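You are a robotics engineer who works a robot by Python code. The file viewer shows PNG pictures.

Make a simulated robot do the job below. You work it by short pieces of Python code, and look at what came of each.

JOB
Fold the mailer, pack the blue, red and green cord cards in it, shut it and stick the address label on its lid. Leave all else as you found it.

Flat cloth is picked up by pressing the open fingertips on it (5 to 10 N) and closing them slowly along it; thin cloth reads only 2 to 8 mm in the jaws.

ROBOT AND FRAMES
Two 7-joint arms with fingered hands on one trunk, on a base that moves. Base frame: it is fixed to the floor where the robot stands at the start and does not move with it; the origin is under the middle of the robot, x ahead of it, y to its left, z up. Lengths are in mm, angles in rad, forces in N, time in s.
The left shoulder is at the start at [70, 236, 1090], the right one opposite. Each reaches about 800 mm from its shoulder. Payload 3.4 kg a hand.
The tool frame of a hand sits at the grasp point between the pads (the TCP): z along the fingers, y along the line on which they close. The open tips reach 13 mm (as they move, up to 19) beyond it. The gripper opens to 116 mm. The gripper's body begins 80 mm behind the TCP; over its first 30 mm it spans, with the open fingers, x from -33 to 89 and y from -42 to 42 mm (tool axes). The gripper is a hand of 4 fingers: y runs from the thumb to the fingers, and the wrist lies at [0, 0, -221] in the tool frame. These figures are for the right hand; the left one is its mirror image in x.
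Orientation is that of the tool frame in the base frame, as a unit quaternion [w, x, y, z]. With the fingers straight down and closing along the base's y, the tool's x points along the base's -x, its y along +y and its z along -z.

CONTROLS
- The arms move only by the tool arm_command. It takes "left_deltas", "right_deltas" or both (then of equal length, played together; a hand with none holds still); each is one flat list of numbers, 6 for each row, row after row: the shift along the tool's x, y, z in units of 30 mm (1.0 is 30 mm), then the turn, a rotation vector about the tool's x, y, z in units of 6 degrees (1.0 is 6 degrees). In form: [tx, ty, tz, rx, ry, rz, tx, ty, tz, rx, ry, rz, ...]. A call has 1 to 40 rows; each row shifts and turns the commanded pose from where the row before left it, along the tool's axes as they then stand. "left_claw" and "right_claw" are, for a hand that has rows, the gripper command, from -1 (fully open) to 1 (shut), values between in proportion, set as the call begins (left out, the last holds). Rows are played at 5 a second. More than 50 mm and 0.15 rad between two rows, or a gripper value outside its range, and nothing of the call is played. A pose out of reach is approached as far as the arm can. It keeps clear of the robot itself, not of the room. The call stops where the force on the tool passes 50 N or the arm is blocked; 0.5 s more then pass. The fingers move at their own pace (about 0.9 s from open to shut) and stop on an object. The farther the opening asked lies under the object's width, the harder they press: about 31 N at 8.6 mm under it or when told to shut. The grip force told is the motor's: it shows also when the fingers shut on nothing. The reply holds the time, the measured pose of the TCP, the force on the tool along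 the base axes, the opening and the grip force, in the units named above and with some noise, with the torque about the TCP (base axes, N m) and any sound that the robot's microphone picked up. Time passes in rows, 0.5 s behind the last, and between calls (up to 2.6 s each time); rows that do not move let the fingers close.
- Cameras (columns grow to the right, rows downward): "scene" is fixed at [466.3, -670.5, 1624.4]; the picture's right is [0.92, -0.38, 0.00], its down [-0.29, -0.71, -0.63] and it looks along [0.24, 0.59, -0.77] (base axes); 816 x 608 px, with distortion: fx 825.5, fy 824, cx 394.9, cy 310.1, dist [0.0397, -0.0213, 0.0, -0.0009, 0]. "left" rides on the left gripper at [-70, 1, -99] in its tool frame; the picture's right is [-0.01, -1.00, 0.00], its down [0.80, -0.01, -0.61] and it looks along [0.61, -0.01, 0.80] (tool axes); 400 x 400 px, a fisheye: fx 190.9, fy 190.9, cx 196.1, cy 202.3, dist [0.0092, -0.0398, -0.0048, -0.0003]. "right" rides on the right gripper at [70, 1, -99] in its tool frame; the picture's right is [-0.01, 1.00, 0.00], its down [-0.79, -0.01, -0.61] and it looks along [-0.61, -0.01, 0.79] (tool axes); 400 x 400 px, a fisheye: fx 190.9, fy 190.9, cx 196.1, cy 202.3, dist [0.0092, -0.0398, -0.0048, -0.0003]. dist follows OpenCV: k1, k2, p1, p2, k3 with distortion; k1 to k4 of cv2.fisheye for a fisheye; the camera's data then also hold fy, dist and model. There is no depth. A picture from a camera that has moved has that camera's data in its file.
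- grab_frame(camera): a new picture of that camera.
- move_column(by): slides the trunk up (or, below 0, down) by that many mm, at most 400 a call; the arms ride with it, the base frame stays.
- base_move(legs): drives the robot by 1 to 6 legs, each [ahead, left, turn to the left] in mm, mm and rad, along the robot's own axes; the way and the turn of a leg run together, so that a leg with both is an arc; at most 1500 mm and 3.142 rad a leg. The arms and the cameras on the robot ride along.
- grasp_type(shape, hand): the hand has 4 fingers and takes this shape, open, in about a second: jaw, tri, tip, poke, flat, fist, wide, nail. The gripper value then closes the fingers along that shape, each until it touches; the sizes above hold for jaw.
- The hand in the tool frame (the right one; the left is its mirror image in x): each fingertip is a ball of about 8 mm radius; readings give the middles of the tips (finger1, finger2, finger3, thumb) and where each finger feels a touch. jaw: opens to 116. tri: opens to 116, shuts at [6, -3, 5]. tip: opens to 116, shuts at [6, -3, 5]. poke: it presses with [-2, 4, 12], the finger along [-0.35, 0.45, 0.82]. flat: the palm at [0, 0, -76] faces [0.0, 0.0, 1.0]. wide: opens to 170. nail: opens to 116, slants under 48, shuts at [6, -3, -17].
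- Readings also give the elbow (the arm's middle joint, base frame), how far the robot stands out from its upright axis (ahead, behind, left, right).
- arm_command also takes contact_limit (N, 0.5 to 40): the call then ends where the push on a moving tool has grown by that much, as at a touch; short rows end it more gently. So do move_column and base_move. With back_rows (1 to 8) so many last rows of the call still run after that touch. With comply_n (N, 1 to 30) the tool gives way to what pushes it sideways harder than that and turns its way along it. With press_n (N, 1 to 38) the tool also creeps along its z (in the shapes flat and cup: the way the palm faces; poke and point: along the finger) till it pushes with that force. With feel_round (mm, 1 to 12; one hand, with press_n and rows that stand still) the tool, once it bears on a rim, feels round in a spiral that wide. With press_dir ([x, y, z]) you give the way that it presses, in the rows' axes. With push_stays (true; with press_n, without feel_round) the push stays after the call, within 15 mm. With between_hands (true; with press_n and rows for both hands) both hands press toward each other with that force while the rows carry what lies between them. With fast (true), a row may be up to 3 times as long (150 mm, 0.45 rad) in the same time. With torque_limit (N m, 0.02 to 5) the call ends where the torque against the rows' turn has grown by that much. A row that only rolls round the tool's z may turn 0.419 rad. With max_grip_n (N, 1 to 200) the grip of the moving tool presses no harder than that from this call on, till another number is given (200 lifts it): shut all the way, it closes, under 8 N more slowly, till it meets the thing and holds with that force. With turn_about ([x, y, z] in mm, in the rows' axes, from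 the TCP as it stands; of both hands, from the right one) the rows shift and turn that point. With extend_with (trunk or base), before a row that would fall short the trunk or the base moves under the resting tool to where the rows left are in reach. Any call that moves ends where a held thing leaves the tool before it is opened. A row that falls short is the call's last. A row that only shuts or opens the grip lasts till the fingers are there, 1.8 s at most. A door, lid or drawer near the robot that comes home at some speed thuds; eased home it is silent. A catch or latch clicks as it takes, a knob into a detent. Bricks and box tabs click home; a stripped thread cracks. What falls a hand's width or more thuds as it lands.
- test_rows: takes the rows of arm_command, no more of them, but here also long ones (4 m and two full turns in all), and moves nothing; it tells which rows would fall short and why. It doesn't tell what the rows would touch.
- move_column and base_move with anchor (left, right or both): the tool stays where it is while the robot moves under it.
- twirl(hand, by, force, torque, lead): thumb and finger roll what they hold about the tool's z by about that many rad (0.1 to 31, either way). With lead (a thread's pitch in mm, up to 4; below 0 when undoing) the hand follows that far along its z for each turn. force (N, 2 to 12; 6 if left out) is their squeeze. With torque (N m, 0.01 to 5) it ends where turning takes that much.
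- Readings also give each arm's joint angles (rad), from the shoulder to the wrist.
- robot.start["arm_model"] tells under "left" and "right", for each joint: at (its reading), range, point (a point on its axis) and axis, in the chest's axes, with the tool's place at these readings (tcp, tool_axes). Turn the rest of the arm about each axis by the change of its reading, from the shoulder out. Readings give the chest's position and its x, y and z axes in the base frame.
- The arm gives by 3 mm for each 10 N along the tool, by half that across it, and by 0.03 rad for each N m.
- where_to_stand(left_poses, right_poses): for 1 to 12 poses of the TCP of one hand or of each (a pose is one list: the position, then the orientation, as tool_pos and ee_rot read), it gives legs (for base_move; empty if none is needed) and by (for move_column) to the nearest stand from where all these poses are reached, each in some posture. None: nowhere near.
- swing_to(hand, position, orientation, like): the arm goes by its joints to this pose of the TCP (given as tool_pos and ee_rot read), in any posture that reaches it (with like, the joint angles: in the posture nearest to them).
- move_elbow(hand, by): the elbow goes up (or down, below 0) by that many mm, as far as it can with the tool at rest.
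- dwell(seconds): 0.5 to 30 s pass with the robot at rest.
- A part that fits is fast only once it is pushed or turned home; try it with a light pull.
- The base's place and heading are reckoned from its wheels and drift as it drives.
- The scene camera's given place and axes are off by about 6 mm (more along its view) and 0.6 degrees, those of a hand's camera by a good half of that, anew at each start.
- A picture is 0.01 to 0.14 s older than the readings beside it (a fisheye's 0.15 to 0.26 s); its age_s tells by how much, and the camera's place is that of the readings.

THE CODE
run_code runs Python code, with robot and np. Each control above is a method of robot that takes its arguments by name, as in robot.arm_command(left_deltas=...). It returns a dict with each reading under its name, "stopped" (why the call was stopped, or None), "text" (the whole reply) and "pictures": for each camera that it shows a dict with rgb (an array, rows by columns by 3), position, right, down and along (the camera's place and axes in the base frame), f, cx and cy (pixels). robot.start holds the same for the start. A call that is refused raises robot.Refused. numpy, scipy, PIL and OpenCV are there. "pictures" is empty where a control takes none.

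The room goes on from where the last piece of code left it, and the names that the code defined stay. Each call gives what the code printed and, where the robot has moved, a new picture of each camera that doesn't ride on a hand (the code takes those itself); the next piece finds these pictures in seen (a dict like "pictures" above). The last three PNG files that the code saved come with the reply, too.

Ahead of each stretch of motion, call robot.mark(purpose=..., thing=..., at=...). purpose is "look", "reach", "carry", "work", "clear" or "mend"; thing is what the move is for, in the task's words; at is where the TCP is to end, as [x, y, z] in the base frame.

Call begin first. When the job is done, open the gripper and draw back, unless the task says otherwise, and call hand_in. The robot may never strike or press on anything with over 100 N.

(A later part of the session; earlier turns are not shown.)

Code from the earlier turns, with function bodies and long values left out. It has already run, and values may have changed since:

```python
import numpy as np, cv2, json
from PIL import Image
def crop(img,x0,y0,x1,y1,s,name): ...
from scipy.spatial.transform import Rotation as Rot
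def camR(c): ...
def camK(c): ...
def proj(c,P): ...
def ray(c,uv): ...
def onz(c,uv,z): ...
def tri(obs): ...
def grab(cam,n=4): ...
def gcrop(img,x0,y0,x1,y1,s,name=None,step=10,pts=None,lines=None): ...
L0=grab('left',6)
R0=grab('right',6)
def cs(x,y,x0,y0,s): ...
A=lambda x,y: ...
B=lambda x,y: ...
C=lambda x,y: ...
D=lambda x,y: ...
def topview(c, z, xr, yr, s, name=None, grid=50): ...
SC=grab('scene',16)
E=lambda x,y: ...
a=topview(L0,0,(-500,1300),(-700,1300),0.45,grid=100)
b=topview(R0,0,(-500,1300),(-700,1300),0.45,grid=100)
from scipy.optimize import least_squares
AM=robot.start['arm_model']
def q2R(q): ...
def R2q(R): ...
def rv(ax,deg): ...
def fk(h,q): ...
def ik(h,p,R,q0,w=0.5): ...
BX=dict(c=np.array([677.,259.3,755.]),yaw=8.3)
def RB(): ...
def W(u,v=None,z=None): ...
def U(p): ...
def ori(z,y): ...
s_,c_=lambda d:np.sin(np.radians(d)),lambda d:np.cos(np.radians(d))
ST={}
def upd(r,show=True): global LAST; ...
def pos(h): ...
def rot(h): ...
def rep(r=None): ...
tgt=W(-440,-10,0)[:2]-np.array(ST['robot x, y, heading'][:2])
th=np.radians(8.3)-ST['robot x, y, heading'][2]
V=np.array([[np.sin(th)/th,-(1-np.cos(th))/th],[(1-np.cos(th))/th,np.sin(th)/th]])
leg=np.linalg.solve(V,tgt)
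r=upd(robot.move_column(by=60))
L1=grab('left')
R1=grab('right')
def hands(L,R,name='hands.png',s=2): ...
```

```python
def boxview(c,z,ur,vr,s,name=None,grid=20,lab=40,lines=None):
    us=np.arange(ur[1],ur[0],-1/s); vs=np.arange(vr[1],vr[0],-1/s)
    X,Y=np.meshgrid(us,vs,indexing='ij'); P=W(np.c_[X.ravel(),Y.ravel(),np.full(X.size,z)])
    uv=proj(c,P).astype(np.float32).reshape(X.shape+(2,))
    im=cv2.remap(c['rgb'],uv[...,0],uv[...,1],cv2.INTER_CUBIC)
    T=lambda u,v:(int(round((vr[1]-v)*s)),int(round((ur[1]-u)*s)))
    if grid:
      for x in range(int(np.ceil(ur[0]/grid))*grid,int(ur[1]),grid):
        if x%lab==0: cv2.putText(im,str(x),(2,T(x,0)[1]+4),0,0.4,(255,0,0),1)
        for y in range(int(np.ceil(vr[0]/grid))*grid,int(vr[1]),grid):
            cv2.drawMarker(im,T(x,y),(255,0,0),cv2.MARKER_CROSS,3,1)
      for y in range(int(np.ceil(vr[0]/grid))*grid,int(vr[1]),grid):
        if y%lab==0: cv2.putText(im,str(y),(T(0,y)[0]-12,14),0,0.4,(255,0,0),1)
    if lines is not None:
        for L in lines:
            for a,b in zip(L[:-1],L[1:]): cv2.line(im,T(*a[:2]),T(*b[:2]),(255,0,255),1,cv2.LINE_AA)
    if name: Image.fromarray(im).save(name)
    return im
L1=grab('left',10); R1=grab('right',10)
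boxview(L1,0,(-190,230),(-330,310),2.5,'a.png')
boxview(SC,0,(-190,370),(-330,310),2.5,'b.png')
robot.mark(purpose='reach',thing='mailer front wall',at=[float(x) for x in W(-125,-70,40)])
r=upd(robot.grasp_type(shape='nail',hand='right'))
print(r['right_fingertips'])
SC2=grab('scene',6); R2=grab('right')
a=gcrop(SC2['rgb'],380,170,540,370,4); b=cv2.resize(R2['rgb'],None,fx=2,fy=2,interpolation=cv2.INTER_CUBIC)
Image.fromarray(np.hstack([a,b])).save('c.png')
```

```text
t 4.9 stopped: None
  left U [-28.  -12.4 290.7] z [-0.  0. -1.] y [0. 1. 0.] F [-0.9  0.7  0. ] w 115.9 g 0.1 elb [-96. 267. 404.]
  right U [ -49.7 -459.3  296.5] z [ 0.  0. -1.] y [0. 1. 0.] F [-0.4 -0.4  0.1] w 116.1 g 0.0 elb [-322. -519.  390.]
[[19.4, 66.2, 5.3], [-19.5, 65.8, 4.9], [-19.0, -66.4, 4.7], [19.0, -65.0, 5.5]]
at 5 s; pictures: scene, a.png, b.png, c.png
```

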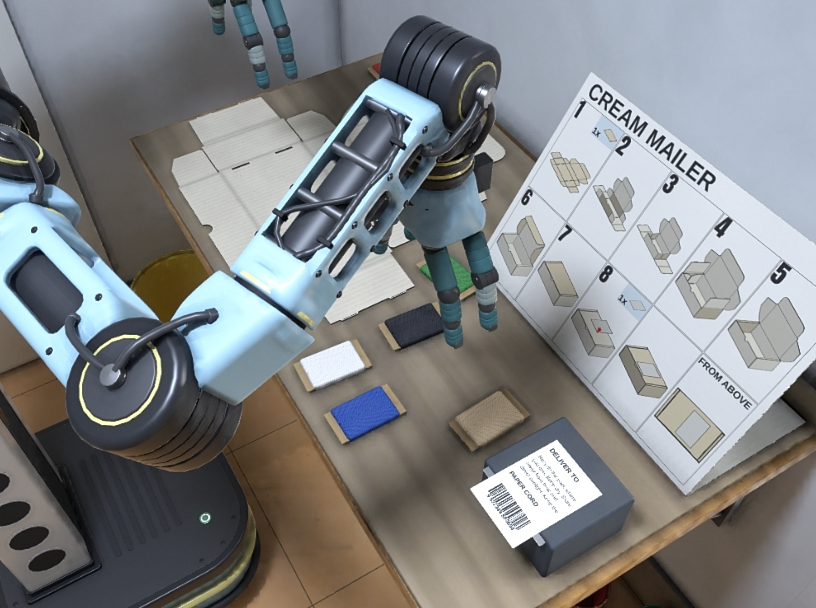

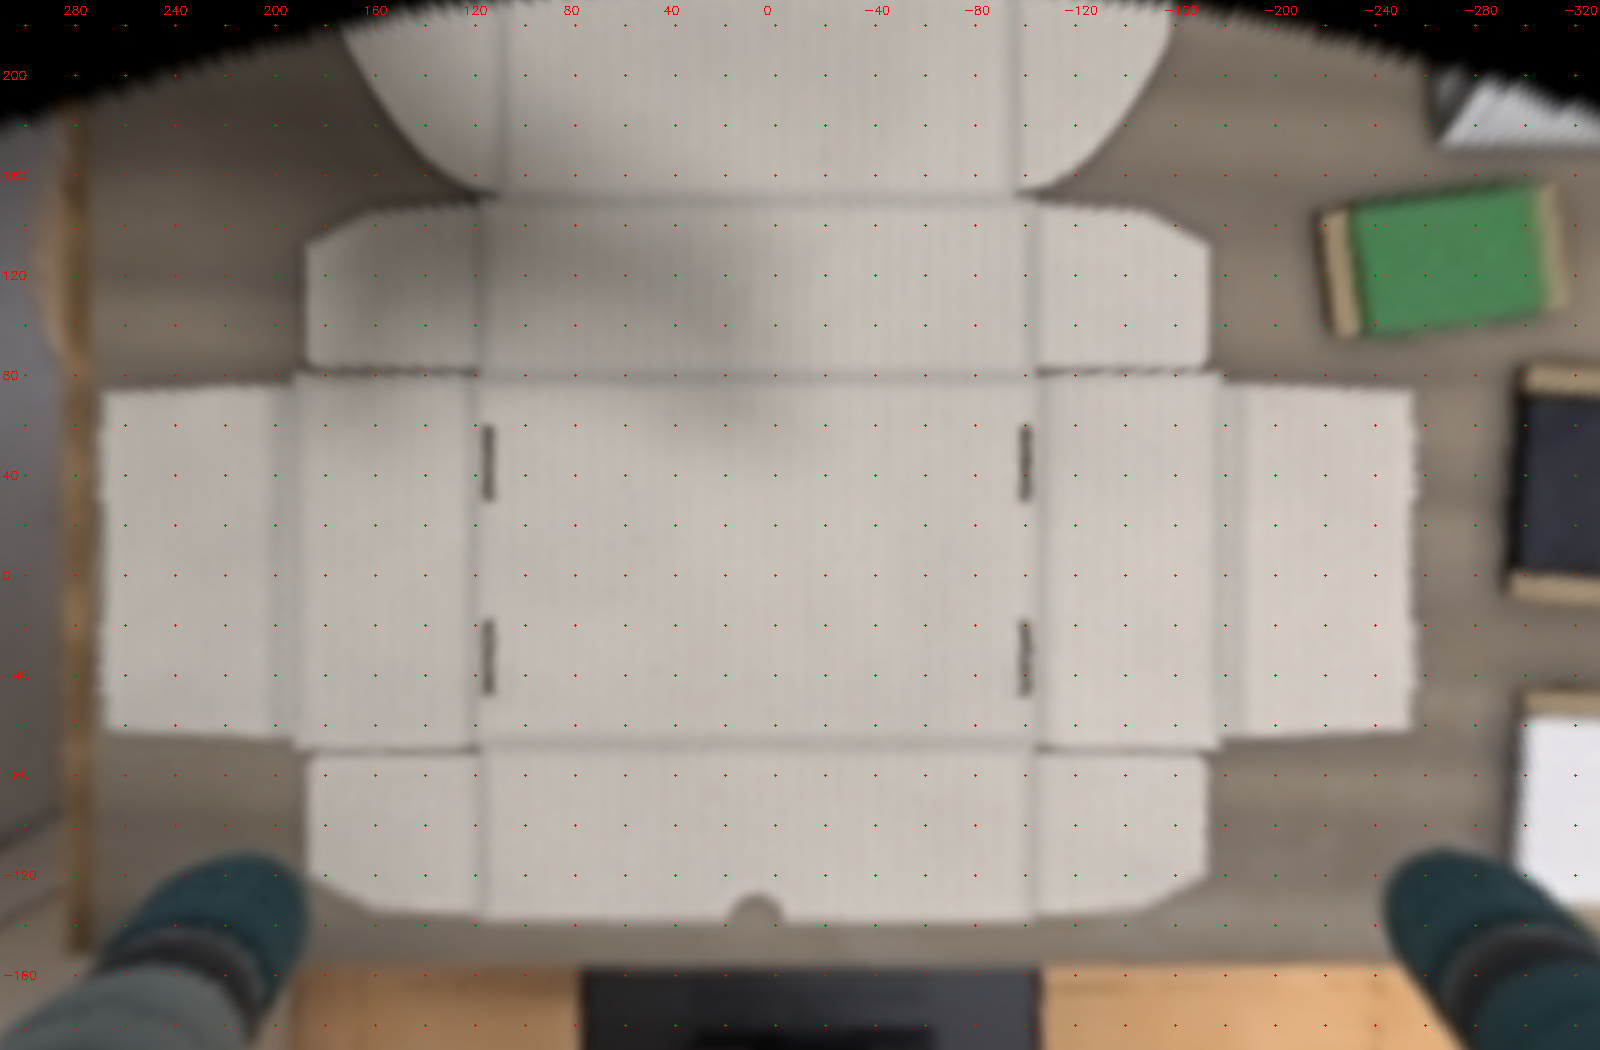

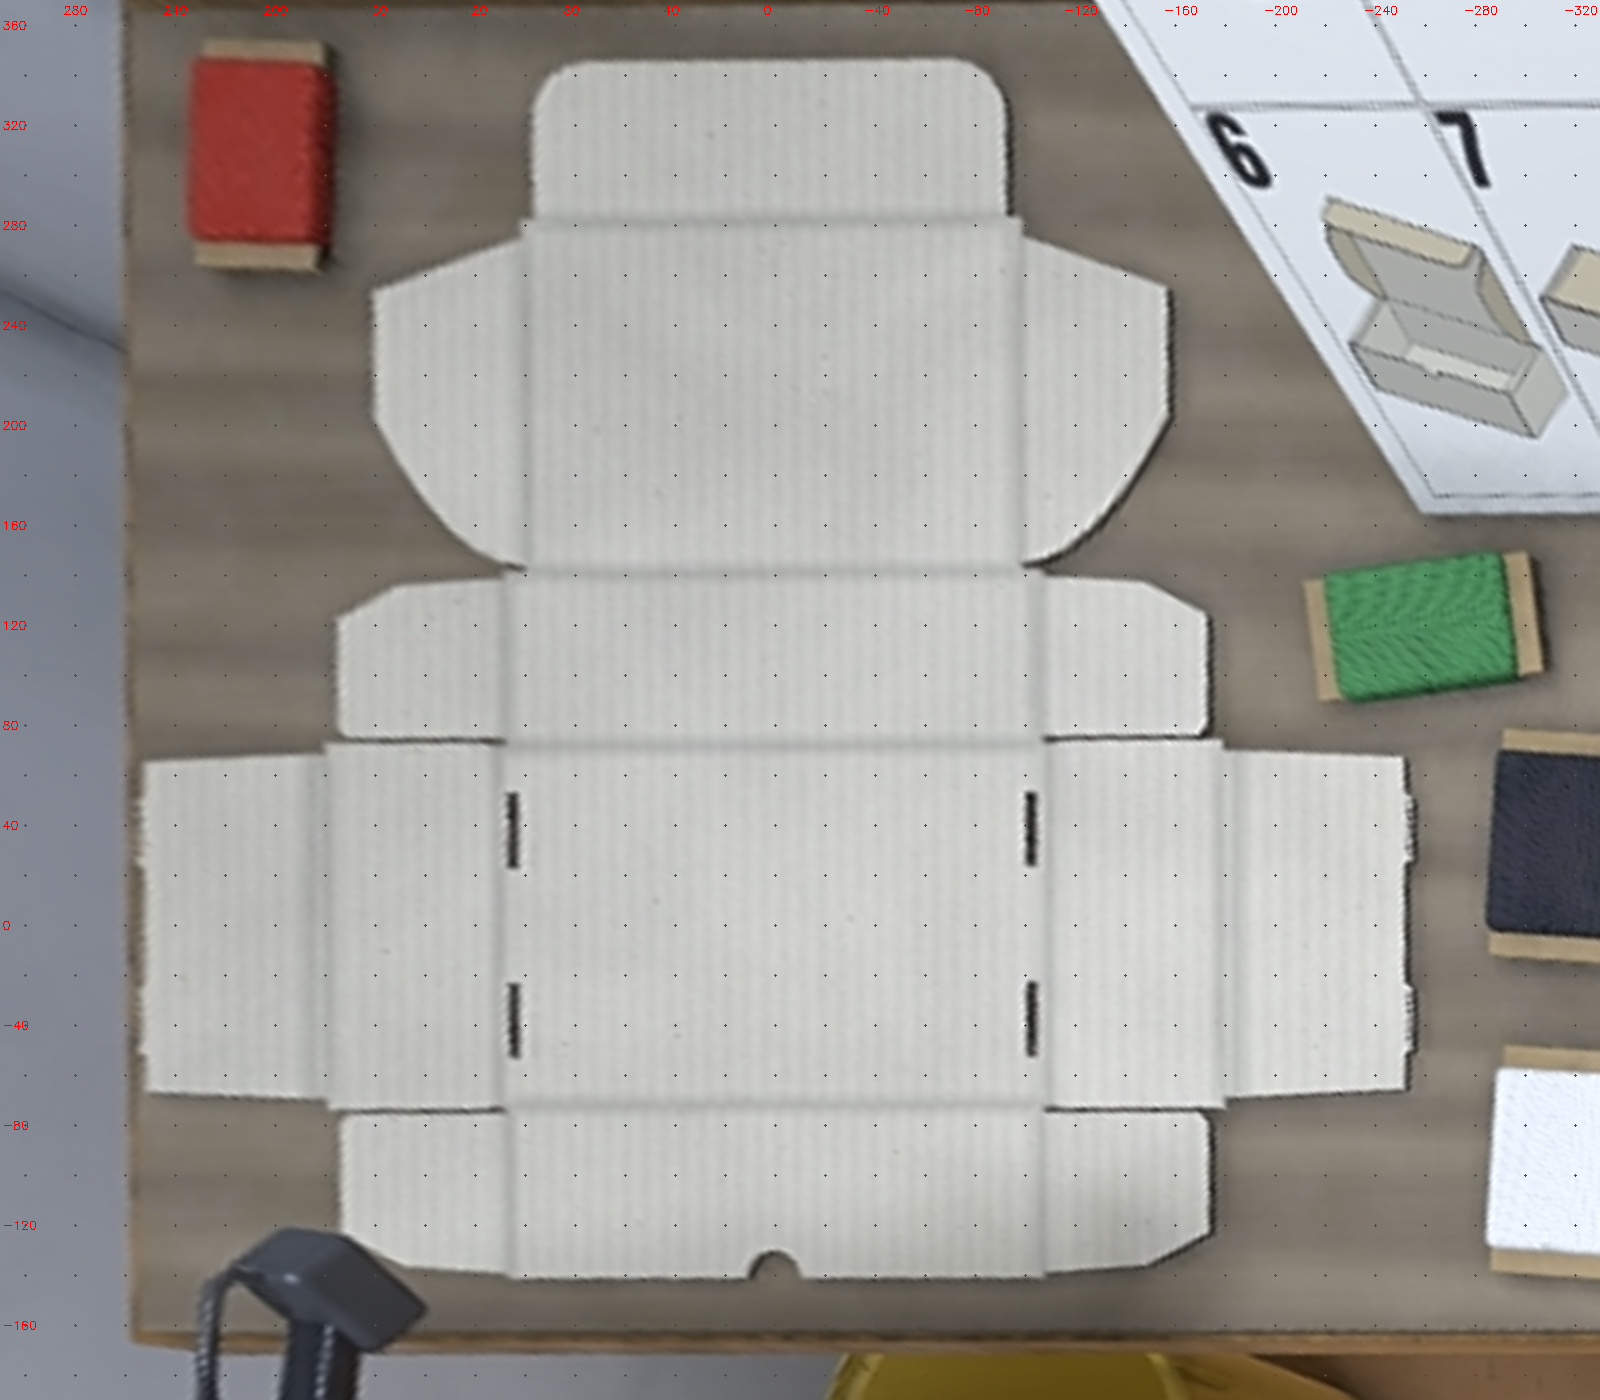

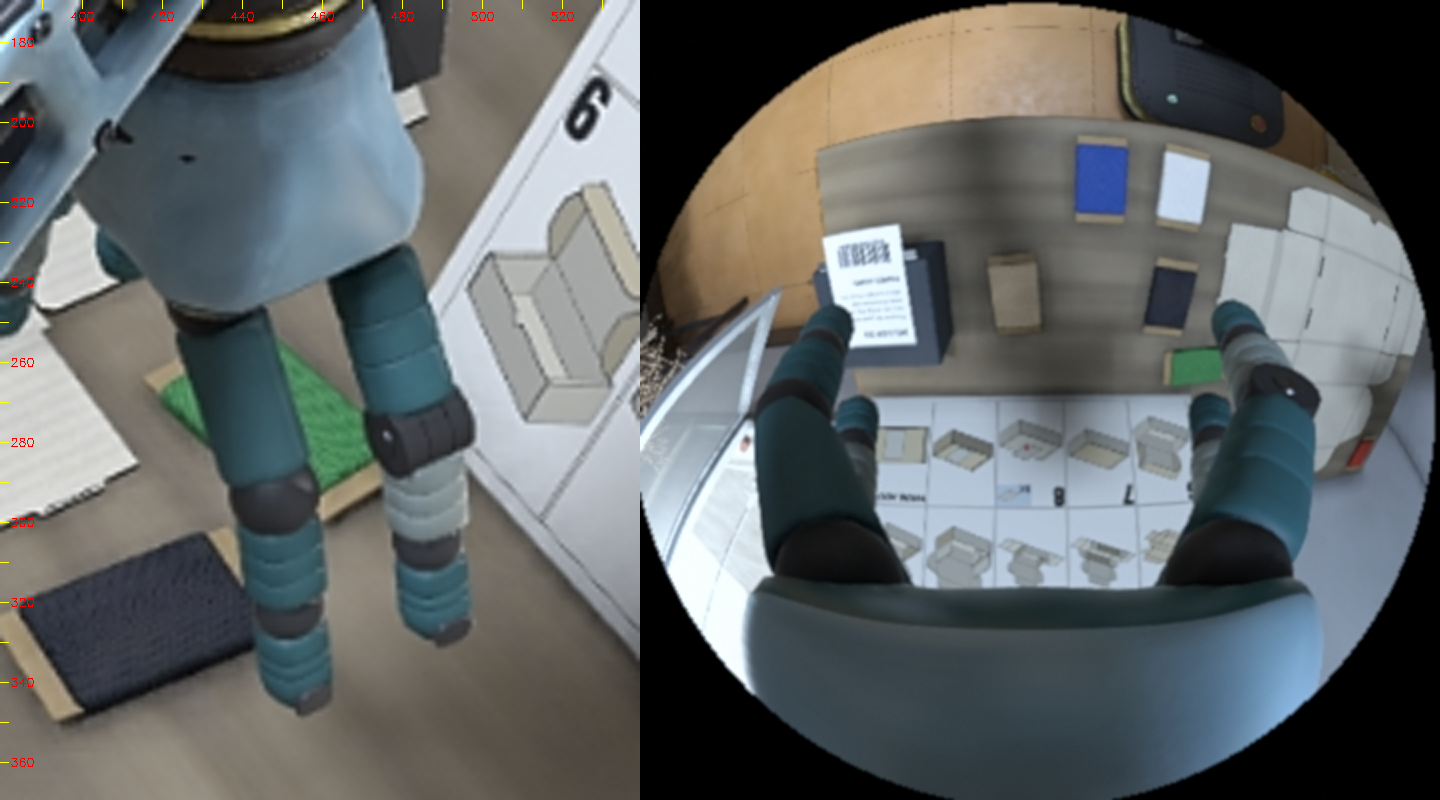

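```python
from scipy.spatial.transform import Slerp
def ang(Ra,Rb): return float(np.linalg.norm(Rot.from_matrix(Ra.T@Rb).as_rotvec()))
def upose(h): return U(pos(h)), RB().T@rot(h)
def sample(start,wps,step,rstep,n=None,ease=True,rnd=0.0):
    P=[np.array(start[0],float)]+[np.array(w[0],float) for w in wps]; Rs=[start[1]]
    for w in wps: Rs.append(Rs[-1] if w[1] is None else w[1])
    c=[max(np.linalg.norm(P[i+1]-P[i])/step,ang(Rs[i],Rs[i+1])/rstep,1e-4) for i in range(len(wps))]
    s=np.r_[0,np.cumsum(c)]; tot=s[-1]
    need=max(1,int(np.ceil(tot+(1 if ease and tot>2.5 else 0)-1e-6)))
    if n is None: n=need
    w=np.ones(n)
    if ease and n>3: w[0]=w[-1]=0.5
    t=np.cumsum(w)/w.sum()*tot; t[-1]=tot
    sl=Slerp(s,Rot.from_matrix(np.array(Rs))); P=np.array(P)
    ip=lambda x:np.array([np.interp(x,s,P[:,k]) for k in range(3)])
    out=[]
    for x in t:
        x=min(x,tot); d=min(rnd,x,tot-x)
        p=np.mean([ip(y) for y in np.linspace(x-d,x+d,7)],axis=0)
        out.append((p,sl(x).as_matrix()))
    return out,need
def deltas(start,poses):
    p,R=start; out=[]
    for q,S in poses:
        out+=list(R.T@(q-p)/30)+list(np.degrees(Rot.from_matrix(R.T@S).as_rotvec())/6); p,R=q,S
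    return [float(x) for x in out]
def claw(w): return float(np.clip(1-w/58,-1,1))
def mk(purpose,thing,p): robot.mark(purpose=purpose,thing=thing,at=[float(x) for x in W(p)])
def go(L=None,R=None,step=35,rstep=0.13,lw=None,rw=None,hold=0,rnd=0.0,ease=True,test=False,show=True,start=None,**kw):
    H={h:w for h,w in(('left',L),('right',R)) if w is not None}
    S={h:(start[h] if start and h in start else upose(h)) for h in H}
    n=max(sample(S[h],H[h],step,rstep,ease=ease)[1] for h in H)
    a={}
    for h in H: a[h+'_deltas']=deltas(S[h],sample(S[h],H[h],step,rstep,n,ease,rnd)[0])+[0.]*6*hold
    if test:
        r=robot.test_rows(**a); print(n,'rows:',r['text']); return r
    if lw is not None: a['left_claw']=claw(lw)
    if rw is not None: a['right_claw']=claw(rw)
    return upd(robot.arm_command(**a,**kw),show)
def still(h,n=3,w=None,show=True,**kw):
    a={h+'_deltas':[0.]*6*n}
    if w is not None: a[h+'_claw']=claw(w)
    return upd(robot.arm_command(**a,**kw),show)
def tips(h): 
    p,R=upose(h); return p+np.array(ST[h+'_fingertips'])@R.T
RLh=ori((0,-s_(12),-c_(12)),(0,1,0))
RRf=ori((s_(12),0,-c_(12)),(-1,0,0))
Lw=[((35,60,70),RLh)]; Rw=[((-110,-130,150),RRf),((-112,-55,70),RRf)]
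go(Lw,Rw,test=True)
mk('reach','mailer front wall',(-112,-55,70))
r=go(Lw,Rw,lw=0,rw=36,rnd=1.5)
print(r['right_fingertips'],r['left_fingertips'])
SC2=grab('scene',6); L2=grab('left',8); R2=grab('right',8); hands(L2,R2)
```

```text
17 rows: every row is in reach
left fingertips at the last pose, as now bent (base frame): [[711.0, 389.0, 806.0], [673.0, 384.0, 806.0], [692.0, 256.0, 834.0], [729.0, 261.0, 834.0]]
right fingertips at the last pose, as now bent (base frame): [[511.0, 161.0, 806.0], [506.0, 199.0, 806.0], [633.0, 218.0, 833.0], [639.0, 180.0, 833.0]]
t 9.8 stopped: None
  left U [33.7 59.4 69.9] z [ 0.   -0.2  -0.98] y [ 0.    0.98 -0.2 ] F [ 0.8  0.1 -0.1] w 0.3 g 31.2 elb [-138.  356.  316.]
  right U [-113.5  -58.2   68.9] z [ 0.2  -0.   -0.98] y [-0.98 -0.   -0.2 ] F [-0.5 -0.2 -0.3] w 35.5 g 0.0 elb [-165. -362.  248.]
  | left joints allow a turn about the tool's z of: [2.443, -4.014]
  | right joints allow a turn about the tool's z of: [4.887, -1.745]
[[18.9, 24.9, -17.1], [-18.6, 24.7, -17.3], [-18.4, -25.3, -16.7], [18.7, -25.0, -17.0]] [[-19.2, 6.8, 5.0], [19.2, 5.4, 3.3], [18.8, -4.5, 4.4], [-18.9, -1.3, 2.9]]
at 10 s; pictures: scene, hands.png
```

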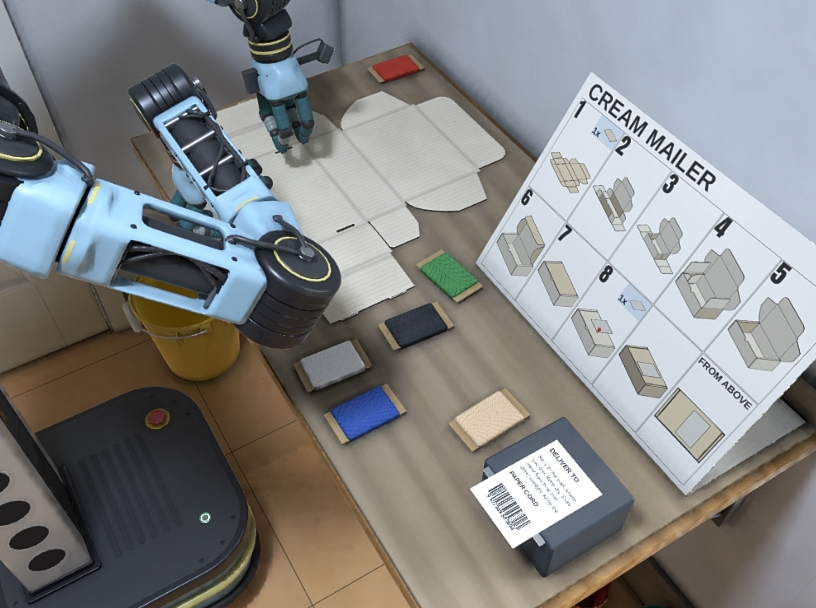

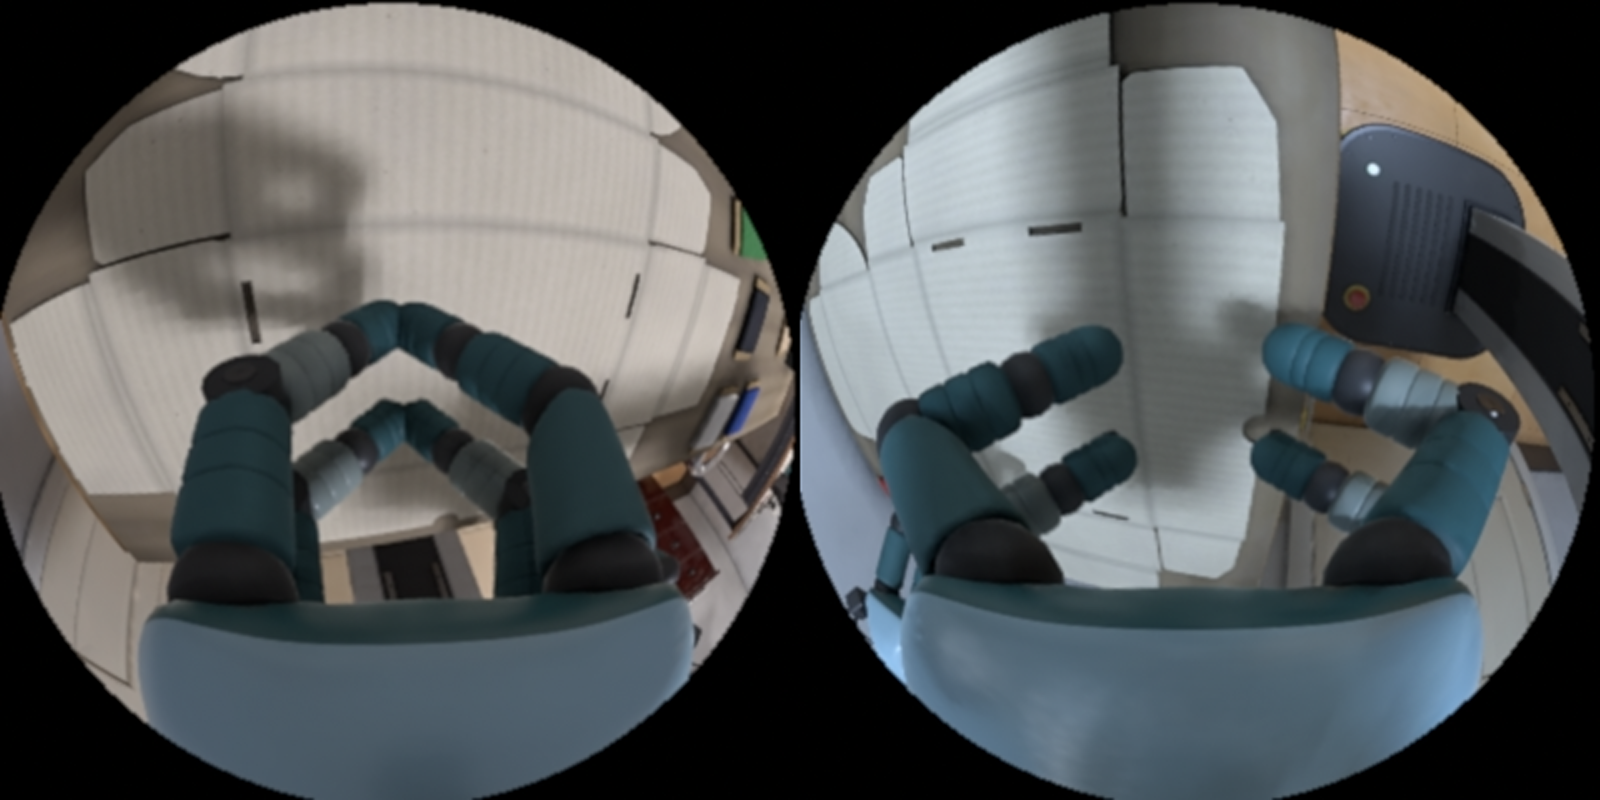

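```python
mk('work','mailer base (hold down)',(35,60,15))
r=go(L=[((35,60,-10),RLh)],step=6,contact_limit=3,ease=False)
print(tips('left').round(1))
zl=tips('left')[:,2].min()-8
if r['stopped']:
    dn=list((RLh.T@np.array([0,0,-1.])).astype(float))
    r=still('left',4,press_n=10,push_stays=True,press_dir=dn)
    print(tips('left').round(1), r['text'][-400:])
L3=grab('left',8); R3=grab('right',8); hands(L3,R3)
```

```text
t 12.6 stopped: stopped in row 10 (left hand): the force on the tool changed by as much as was asked; the commanded pose now lies on the row's line, as far along as the tool got
  left U [35.1 57.8 24.6] z [-0.   -0.21 -0.98] y [-0.    0.98 -0.21] F [1.  0.4 0.2] w 0.3 g 31.0 elb [-142.  349.  299.]
  right U [-114.3  -57.9   69.2] z [ 0.2  -0.   -0.98] y [-0.98 -0.   -0.2 ] F [ 0.3  0.5 -0.1] w 35.5 g 0.0 elb [-165. -362.  248.]
  | left joints allow a turn about the tool's z of: [2.443, -3.665]
  | stopped in row 10 (left hand): the force on the tool changed by as much as was asked; the commanded pose now lies on the row's line, as far along as the tool got
[[54.  63.5 18.6]
 [15.9 62.3 20.3]
 [16.3 52.4 21.3]
 [54.  56.  22. ]]
t 13.6 stopped: None
  left U [33.8 60.1 24.3] z [ 0.   -0.21 -0.98] y [-0.    0.98 -0.21] F [-2.5  0.4 10.9] w 0.3 g 31.3 elb [-145.  349.  296.]
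  right U [-115.1  -58.    69. ] z [ 0.2  -0.   -0.98] y [-0.98 -0.   -0.2 ] F [0.4 0.8 0.4] w 35.5 g 0.1 elb [-165. -362.  248.]
  | left_mean force: [-1.16, 0.14, 7.27]
  | left_still pressing with: 10
  | right_mean force: [0.17, -0.36, 0.1]
  | left joints allow a turn about the tool's z of: [2.443, -3.665]
[[52.4 65.7 18.8]
 [14.6 64.6 19.9]
 [15.1 54.7 20.9]
 [52.9 56.2 21.8]] 18, -1.452, 2.243, 0.808, -1.751, -1.536]
right_elbow: [565.8, -122.6, 1003.3]
left joints allow a turn about the tool's z of: [2.443, -3.665]
trunk travel left (down, up): [-657.0, 283.0]
robot x, y, heading: [242.4, 184.1, 0.142]
stands out: [568.0, 263.0, 428.0, 407.0]
chest position: [245.8, 184.4, 1150.6]
chest axes: [[0.9899, 0.1419, -0.001], [-0.1419, 0.9899, -0.0001], [0.001, 0.0002, 1.0]]
at 14 s; pictures: scene, hands.png
```

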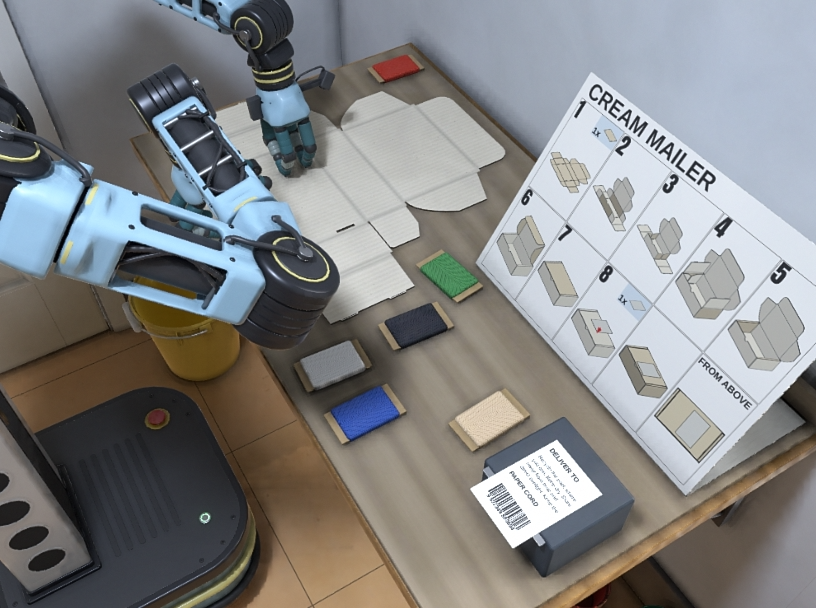

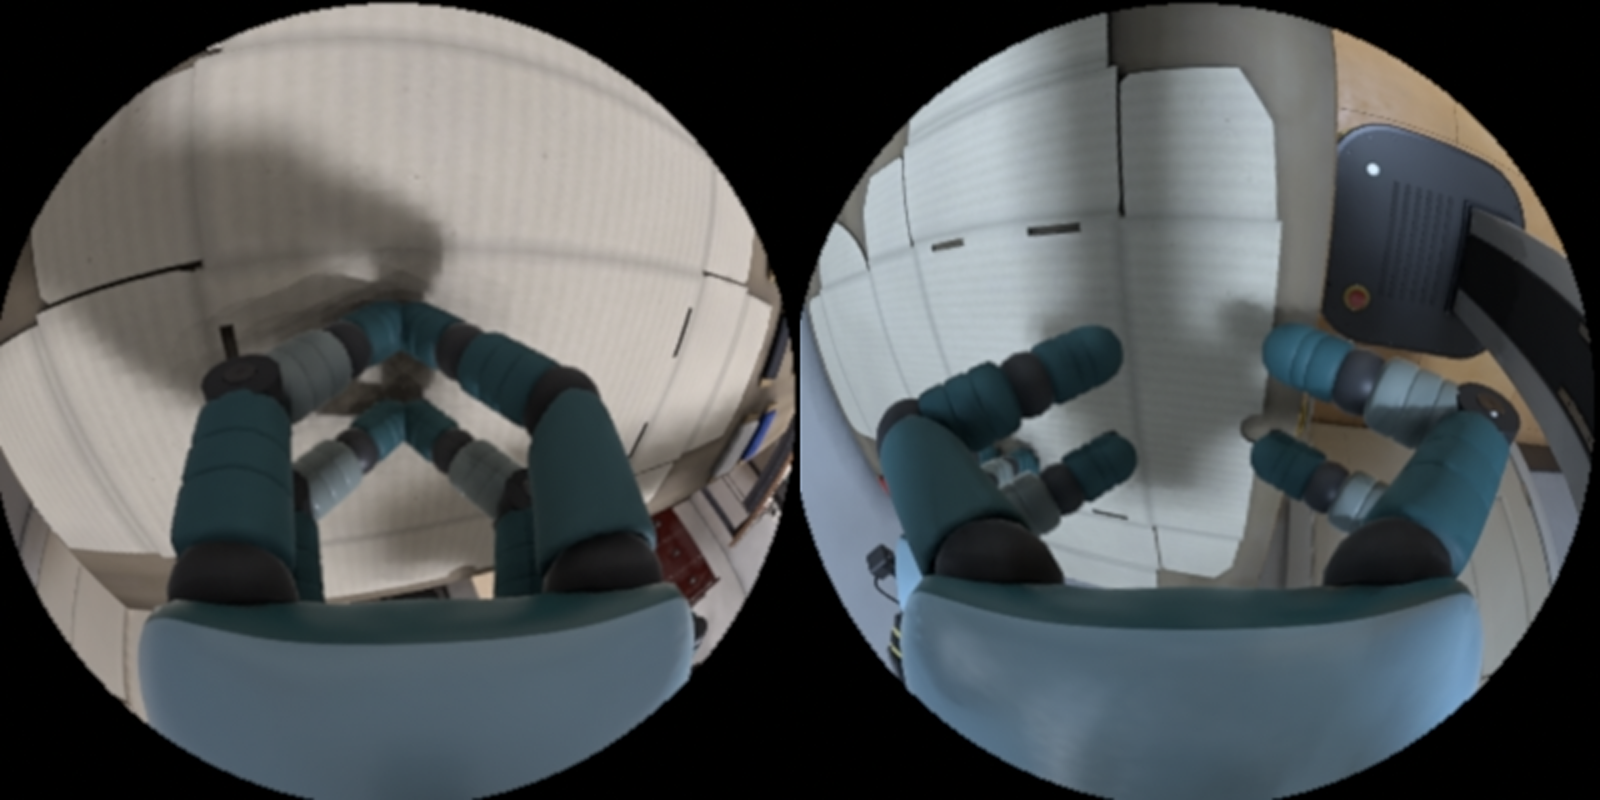

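```python
feats=[(38,105),(-38,105.5),(38,-102.5),(-38,-102.5),(73,109),(-73,109),(73,-108),(-73,-108),(-132,0),(142,102),(142,-101),(74,177),(-74,176),(74,-177),(-74,-178),(66,251),(-66,251),(67,-252),(-66,-252),(122,174),(124,-173),(-122,173),(-123,-174),(-140,107),(-140,-107),(254,160),(255,-157),(280,100),(280,-98)]
fpx=[proj(SC,W(u,v,0))[0] for u,v in feats]
Z0=10.
fP=np.array([U(onz(SC,q,755+Z0)) for q in fpx])
def patch(c,u,v,z,h,s=3):
    g=np.arange(-h,h+1e-6,1/s); X,Y=np.meshgrid(u+g,v+g,indexing='ij')
    uv=proj(c,W(np.c_[X.ravel(),Y.ravel(),np.full(X.size,z)])).astype(np.float32).reshape(X.shape+(2,))
    im=cv2.remap(c['rgb'],uv[...,0],uv[...,1],cv2.INTER_CUBIC).astype(np.float32).mean(2)
    return cv2.GaussianBlur(im,(0,0),2.5)
views=dict(L1=L1,L2=L2,L3=L3,R1=R1,R2=R2,R3=R3,L0=L0,R0=R0)
OBS=[]
for n,c in views.items():
    out=[]
    for i,p in enumerate(fP):
        q=proj(c,W(p))[0]
        if np.hypot(q[0]-200,q[1]-200)>188: continue
        t=patch(SC,p[0],p[1],Z0,20 if i<4 else 12); b=patch(c,p[0],p[1],Z0,(20 if i<4 else 12)+16)
        m=cv2.matchTemplate(b,t,cv2.TM_CCOEFF_NORMED); k=np.unravel_index(m.argmax(),m.shape)
        d=np.array(k)/3-16
        if m.max()>0.8 and np.abs(d).max()<15.5:
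            OBS.append((n,i,proj(c,W(p[0]+d[0],p[1]+d[1],Z0))[0])); out.append((i,tuple(d.round(1)),round(float(m.max()),2)))
    print(n,[(a,float(b[0]),float(b[1]),c_) for a,b,c_ in out])
```

```text
L1 [(2, 10.3, 13.3, 0.95), (3, 9.7, 13.7, 0.93), (6, 10.7, 13.7, 0.92), (7, 10.0, 15.0, 0.9), (10, 11.0, 13.7, 0.97), (13, 10.3, 11.7, 0.95), (14, 9.3, 12.3, 0.94), (17, 10.0, 9.7, 0.94), (18, 9.0, 10.7, 0.94), (20, 10.3, 11.0, 0.95), (22, 9.0, 12.3, 0.91), (24, 9.0, 15.3, 0.98)]
L2 [(2, 8.0, 10.0, 0.97), (6, 8.3, 10.3, 0.95), (10, 9.3, 10.3, 0.98), (13, 8.0, 7.3, 0.95), (14, 6.7, 8.7, 0.93), (17, 7.7, 3.3, 0.91), (18, 5.3, 5.0, 0.9), (20, 9.0, 6.0, 0.94), (23, 4.7, -10.0, 0.96)]
L3 [(2, 6.0, 8.3, 0.97), (6, 6.7, 9.0, 0.98), (13, 6.3, 4.3, 0.93), (14, 4.0, 6.3, 0.91), (18, 2.3, 1.0, 0.88), (23, 1.7, -14.0, 0.95), (24, -3.7, 14.7, 0.92)]
R1 [(8, -13.0, -2.0, 0.85)]
R2 [(2, 7.0, 12.7, 0.98), (6, 7.0, 13.0, 0.94), (7, 5.7, 13.7, 0.99), (8, -4.3, -6.0, 0.85), (10, 7.7, 12.3, 0.95), (11, 2.7, -14.7, 0.83), (14, 5.3, 11.7, 0.98), (16, 5.7, -6.3, 0.85), (22, 4.3, 11.7, 0.94), (24, 4.7, 13.3, 1.0)]
R3 [(2, 3.7, 13.7, 0.98), (6, 3.0, 14.0, 0.93), (7, 4.0, 14.7, 0.99), (8, -5.0, -5.7, 0.85), (10, 2.3, 13.0, 0.95), (14, 3.7, 13.7, 0.98), (16, 5.3, -7.3, 0.85), (22, 3.0, 14.0, 0.93), (24, 3.7, 15.0, 1.0)]
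L0 [(8, 0.7, 15.0, 0.97), (22, 1.3, 11.7, 0.97), (24, 1.3, 14.0, 0.99)]
R0 [(18, -5.7, 15.0, 0.9), (24, -3.0, -3.3, 0.96), (28, -0.3, 13.7, 0.9)]
at 14 s; pictures: none, as the robot has not moved
```

```python
OBS=[]
for n,c in views.items():
    out=[]
    for i,p in enumerate(fP):
        o=np.array([6.,15.]) if n[1]!='0' else np.array([0.,14.])
        q=proj(c,W(p))[0]
        if np.hypot(q[0]-200,q[1]-200)>185: continue
        h=20 if i<4 else 12
        t=patch(SC,p[0],p[1],Z0,h); b=patch(c,p[0]+o[0],p[1]+o[1],Z0,h+11)
        m=cv2.matchTemplate(b,t,cv2.TM_CCOEFF_NORMED); k=np.unravel_index(m.argmax(),m.shape)
        d=np.array(k)/3-11
        if m.max()>0.87 and np.abs(d).max()<10.5:
            d=d+o; OBS.append((n,i,proj(c,W(p[0]+d[0],p[1]+d[1],Z0))[0])); out.append((i,float(d[0].round(1)),float(d[1].round(1))))
    print(n,out)
def corr(c,e):
    # e: shift (camera axes, mm), turn (camera axes, rad)
    M=camR(c); d=dict(c); d['position']=c['position']+M.T@e[:3]; M2=Rot.from_rotvec(e[3:6]).as_matrix()@M
    d['right'],d['down'],d['along']=M2; return d
def shiftc(c,e):
    Rz=Rot.from_rotvec([0,0,e[2]]).as_matrix(); o=np.array([677,259,0.]); d=dict(c)
    d['position']=o+Rz@(c['position']-o)+np.r_[e[:2],0]
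    for k in('right','down','along'): d[k]=Rz@c[k]
    return d
vn=list(views); nf=len(fP)
def unpack(x): return x[:6],x[6:12],x[12:18],x[18:21],x[21],x[22:22+6*len(vn)].reshape(-1,6),x[22+6*len(vn):].reshape(-1,2)
def res(x):
    eS,eL,eR,dr,z,ev,F=unpack(x); r=[]
    P=W(np.c_[F,np.full(nf,z)])
    r+=list(((proj(corr(SC,eS),P)-np.array(fpx))/0.4).ravel())
    cs_={}
    for j,n in enumerate(vn):
        c=corr(corr(views[n],eL if n[0]=='L' else eR),ev[j])
        cs_[n]=proj(shiftc(c,dr) if n[1]=='0' else c,P)
    for n,i,q in OBS: r+=list((cs_[n][i]-q)/0.5)
    r+=list(eS/np.array([7,7,9,.01,.01,.01]))+list(eL/np.array([2.5,2.5,3,.006,.006,.006]))+list(eR/np.array([2.5,2.5,3,.006,.006,.006]))+list(dr/np.array([5,5,.01]))+[(z-10)/1.]
    r+=list((ev/np.array([.8,.8,.8,.002,.002,.002])).ravel())
    return np.array(r)
x0=np.r_[np.zeros(21),10,np.zeros(6*len(vn)),fP[:,:2].ravel()+np.tile([6,15],nf)]
s=least_squares(res,x0,loss='soft_l1',x_scale='jac')
eS,eL,eR,dr,z,ev,F=unpack(s.x); np.set_printoptions(suppress=True,linewidth=160)
print(eS.round(4),eL.round(4),eR.round(4),dr.round(4),z,np.sqrt(np.mean(s.fun**2))); print(ev.round(3))
print(np.c_[np.array(feats),F.round(1)])
```

```text
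L1 [(0, 11.3, 18.0), (1, 10.3, 18.7), (2, 10.3, 13.3), (3, 9.7, 13.7), (5, 10.0, 18.7), (6, 10.7, 13.7), (7, 10.0, 15.0), (8, 9.3, 16.3), (9, 12.0, 19.0), (10, 11.0, 13.7), (11, 11.7, 19.3), (12, 10.0, 20.0), (13, 10.3, 11.7), (14, 9.3, 12.3), (15, 12.0, 22.7), (16, 9.7, 23.3), (17, 10.0, 9.7), (18, 9.0, 10.7), (19, 11.3, 19.7), (20, 10.3, 11.0), (21, 9.3, 20.3), (22, 9.0, 12.3), (23, 9.7, 19.3), (24, 9.0, 15.3)]
L2 [(2, 8.0, 10.0), (6, 8.3, 10.3), (9, 10.3, 17.0), (10, 9.3, 10.3), (13, 8.0, 7.3), (14, 6.7, 8.7), (16, 6.7, 22.7), (18, 5.3, 5.0), (19, 9.7, 18.7), (20, 9.0, 6.0)]
L3 [(2, 6.0, 8.3), (4, 7.3, 16.7), (6, 6.7, 9.0), (14, 4.0, 6.3), (16, 4.7, 22.3), (24, -3.7, 14.7)]
R1 [(14, -3.3, 17.7), (18, -4.0, 16.0), (22, -4.0, 17.7), (24, -4.0, 19.0), (25, 3.3, 24.7), (27, 1.3, 22.7)]
R2 [(2, 7.0, 12.7), (5, 6.7, 19.0), (6, 7.0, 13.0), (7, 5.7, 13.7), (10, 7.7, 12.3), (12, 6.7, 21.7), (14, 5.3, 11.7), (21, 4.7, 20.0), (22, 4.3, 11.7), (23, 5.0, 19.0), (24, 4.7, 13.3)]
R3 [(2, 3.7, 13.7), (5, 5.3, 17.0), (6, 3.0, 14.0), (7, 4.0, 14.7), (10, 2.3, 13.0), (12, 6.0, 19.0), (14, 3.7, 13.7), (21, 4.3, 18.0), (22, 3.0, 14.0), (23, 5.0, 18.3), (24, 3.7, 15.0)]
L0 [(22, 1.3, 11.7), (24, 1.3, 14.0)]
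R0 [(14, -6.3, 15.7), (18, -5.7, 15.0), (20, -3.3, 17.0), (22, -6.0, 15.7), (24, -6.0, 18.0), (28, -0.3, 13.7)]
[-0.5388 -3.9188  1.5399 -0.0058  0.004  -0.0106] [-2.8634  0.6939  2.0884  0.0056  0.0051 -0.0045] [ 1.1073  3.5185  2.2559 -0.0007  0.0038 -0.0024] [3.2355 3.0657 0.0028] 10.310573550198898 0.6287278630009934
[[ 0.482  0.493  0.397  0.002 -0.001 -0.001]
 [-0.302  0.3    0.207  0.     0.001  0.   ]
 [-0.38  -0.615 -0.353 -0.001  0.001  0.   ]
 [-0.196  0.303  0.434  0.001  0.002 -0.   ]
 [ 0.664  0.14   0.711 -0.    -0.    -0.002]
 [-0.327 -0.135 -1.471 -0.    -0.     0.001]
 [ 0.022 -0.147 -0.11  -0.     0.    -0.   ]
 [ 0.087 -0.079 -0.083 -0.    -0.001  0.   ]]
[[  38.   105.    40.1  113.7]
 [ -38.   105.5  -35.7  115.4]
 [  38.  -102.5   38.1  -95.3]
 [ -38.  -102.5  -37.6  -94.5]
 [  73.   109.    74.8  116.9]
 [ -73.   109.   -70.3  119.3]
 [  73.  -108.    72.7 -100.6]
 [ -73.  -108.   -72.3  -99.2]
 [-132.     0.  -130.3    9.8]
 [ 142.   102.   143.5  110. ]
 [ 142.  -101.   141.1  -94.5]
 [  74.   177.    76.6  185.9]
 [ -74.   176.   -70.8  187.1]
 [  74.  -177.    72.9 -170.5]
 [ -74.  -178.   -73.9 -170. ]
 [  66.   251.    69.5  261.4]
 [ -66.   251.   -62.6  263.1]
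 [  67.  -252.    65.1 -245.7]
 [ -66.  -252.   -66.9 -244.4]
 [ 122.   174.   124.1  182.2]
 [ 124.  -173.   122.3 -167.2]
 [-122.   173.  -119.4  184.4]
 [-123.  -174.  -123.1 -165.6]
 [-140.   107.  -137.4  118.2]
 [-140.  -107.  -139.3  -97.7]
 [ 254.   160.   255.7  166.8]
 [ 255.  -157.   252.6 -152.2]
 [ 280.   100.   280.6  106. ]
 [ 280.   -98.   278.2  -93.4]]
at 14 s; pictures: none, as the robot has not moved
```

```python
ECAM=dict(scene=eS.copy(),left=eL.copy(),right=eR.copy())
BX['c']=W(1.2,9.8,8.3); BX['yaw']=7.75; print(BX)
def G(cam,n=5): return corr(grab(cam,n),ECAM[cam])
SCc=corr(SC,eS)
print(np.array([U(onz(SCc,q,765.3)) for q in fpx]).round(1)[:,:2].tolist())
R3c=corr(R3,eR)
boxview(R3c,2,(-180,0),(-200,20),5,'a.png',grid=10,lab=20)
gcrop(R3['rgb'],20,130,380,300,4,'b.png')
boxview(SCc,2,(-190,370),(-330,310),2.5,'c.png')
rep(); print(tips('right').round(1))
```

```text
{'c': array([676.77274018, 269.17058017, 763.3       ]), 'yaw': 7.75}
[[37.8, 104.4], [-37.9, 105.1], [37.7, -104.7], [-37.8, -104.6], [72.7, 108.4], [-72.9, 108.8], [72.5, -110.3], [-72.7, -110.1], [-131.6, -1.2], [141.4, 101.1], [141.0, -103.3], [73.7, 177.1], [-73.9, 176.6], [73.4, -179.5], [-73.6, -180.5], [65.8, 252.1], [-66.0, 252.5], [66.4, -254.7], [-65.6, -254.7], [121.5, 174.0], [123.1, -175.6], [-121.9, 173.7], [-122.4, -176.4], [-139.7, 106.9], [-139.4, -109.0], [252.9, 159.4], [252.9, -159.6], [278.5, 98.8], [277.9, -100.4]]
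t 13.6 stopped: None
  left U [32.2 50.7 16. ] z [ 0.01 -0.21 -0.98] y [-0.01  0.98 -0.21] F [-2.5  0.3 10.9] w 0.3 g 31.3 elb [-149.  338.  288.]
  right U [-115.6  -68.9   60.7] z [ 0.2  -0.   -0.98] y [-0.98 -0.01 -0.2 ] F [0.4 0.9 0.4] w 35.5 g 0.1 elb [-163. -373.  240.]
  | left_mean force: [-1.16, 0.14, 7.27]
  | left_still pressing with: 10
  | right_mean force: [0.17, -0.36, 0.1]
  | left joints allow a turn about the tool's z of: [2.443, -3.665]
[[-143.3  -88.1   72.5]
 [-143.5  -50.6   72.6]
 [ -94.4  -50.2   82.1]
 [ -94.4  -87.3   82.5]]
at 14 s; pictures: a.png, b.png, c.png
```

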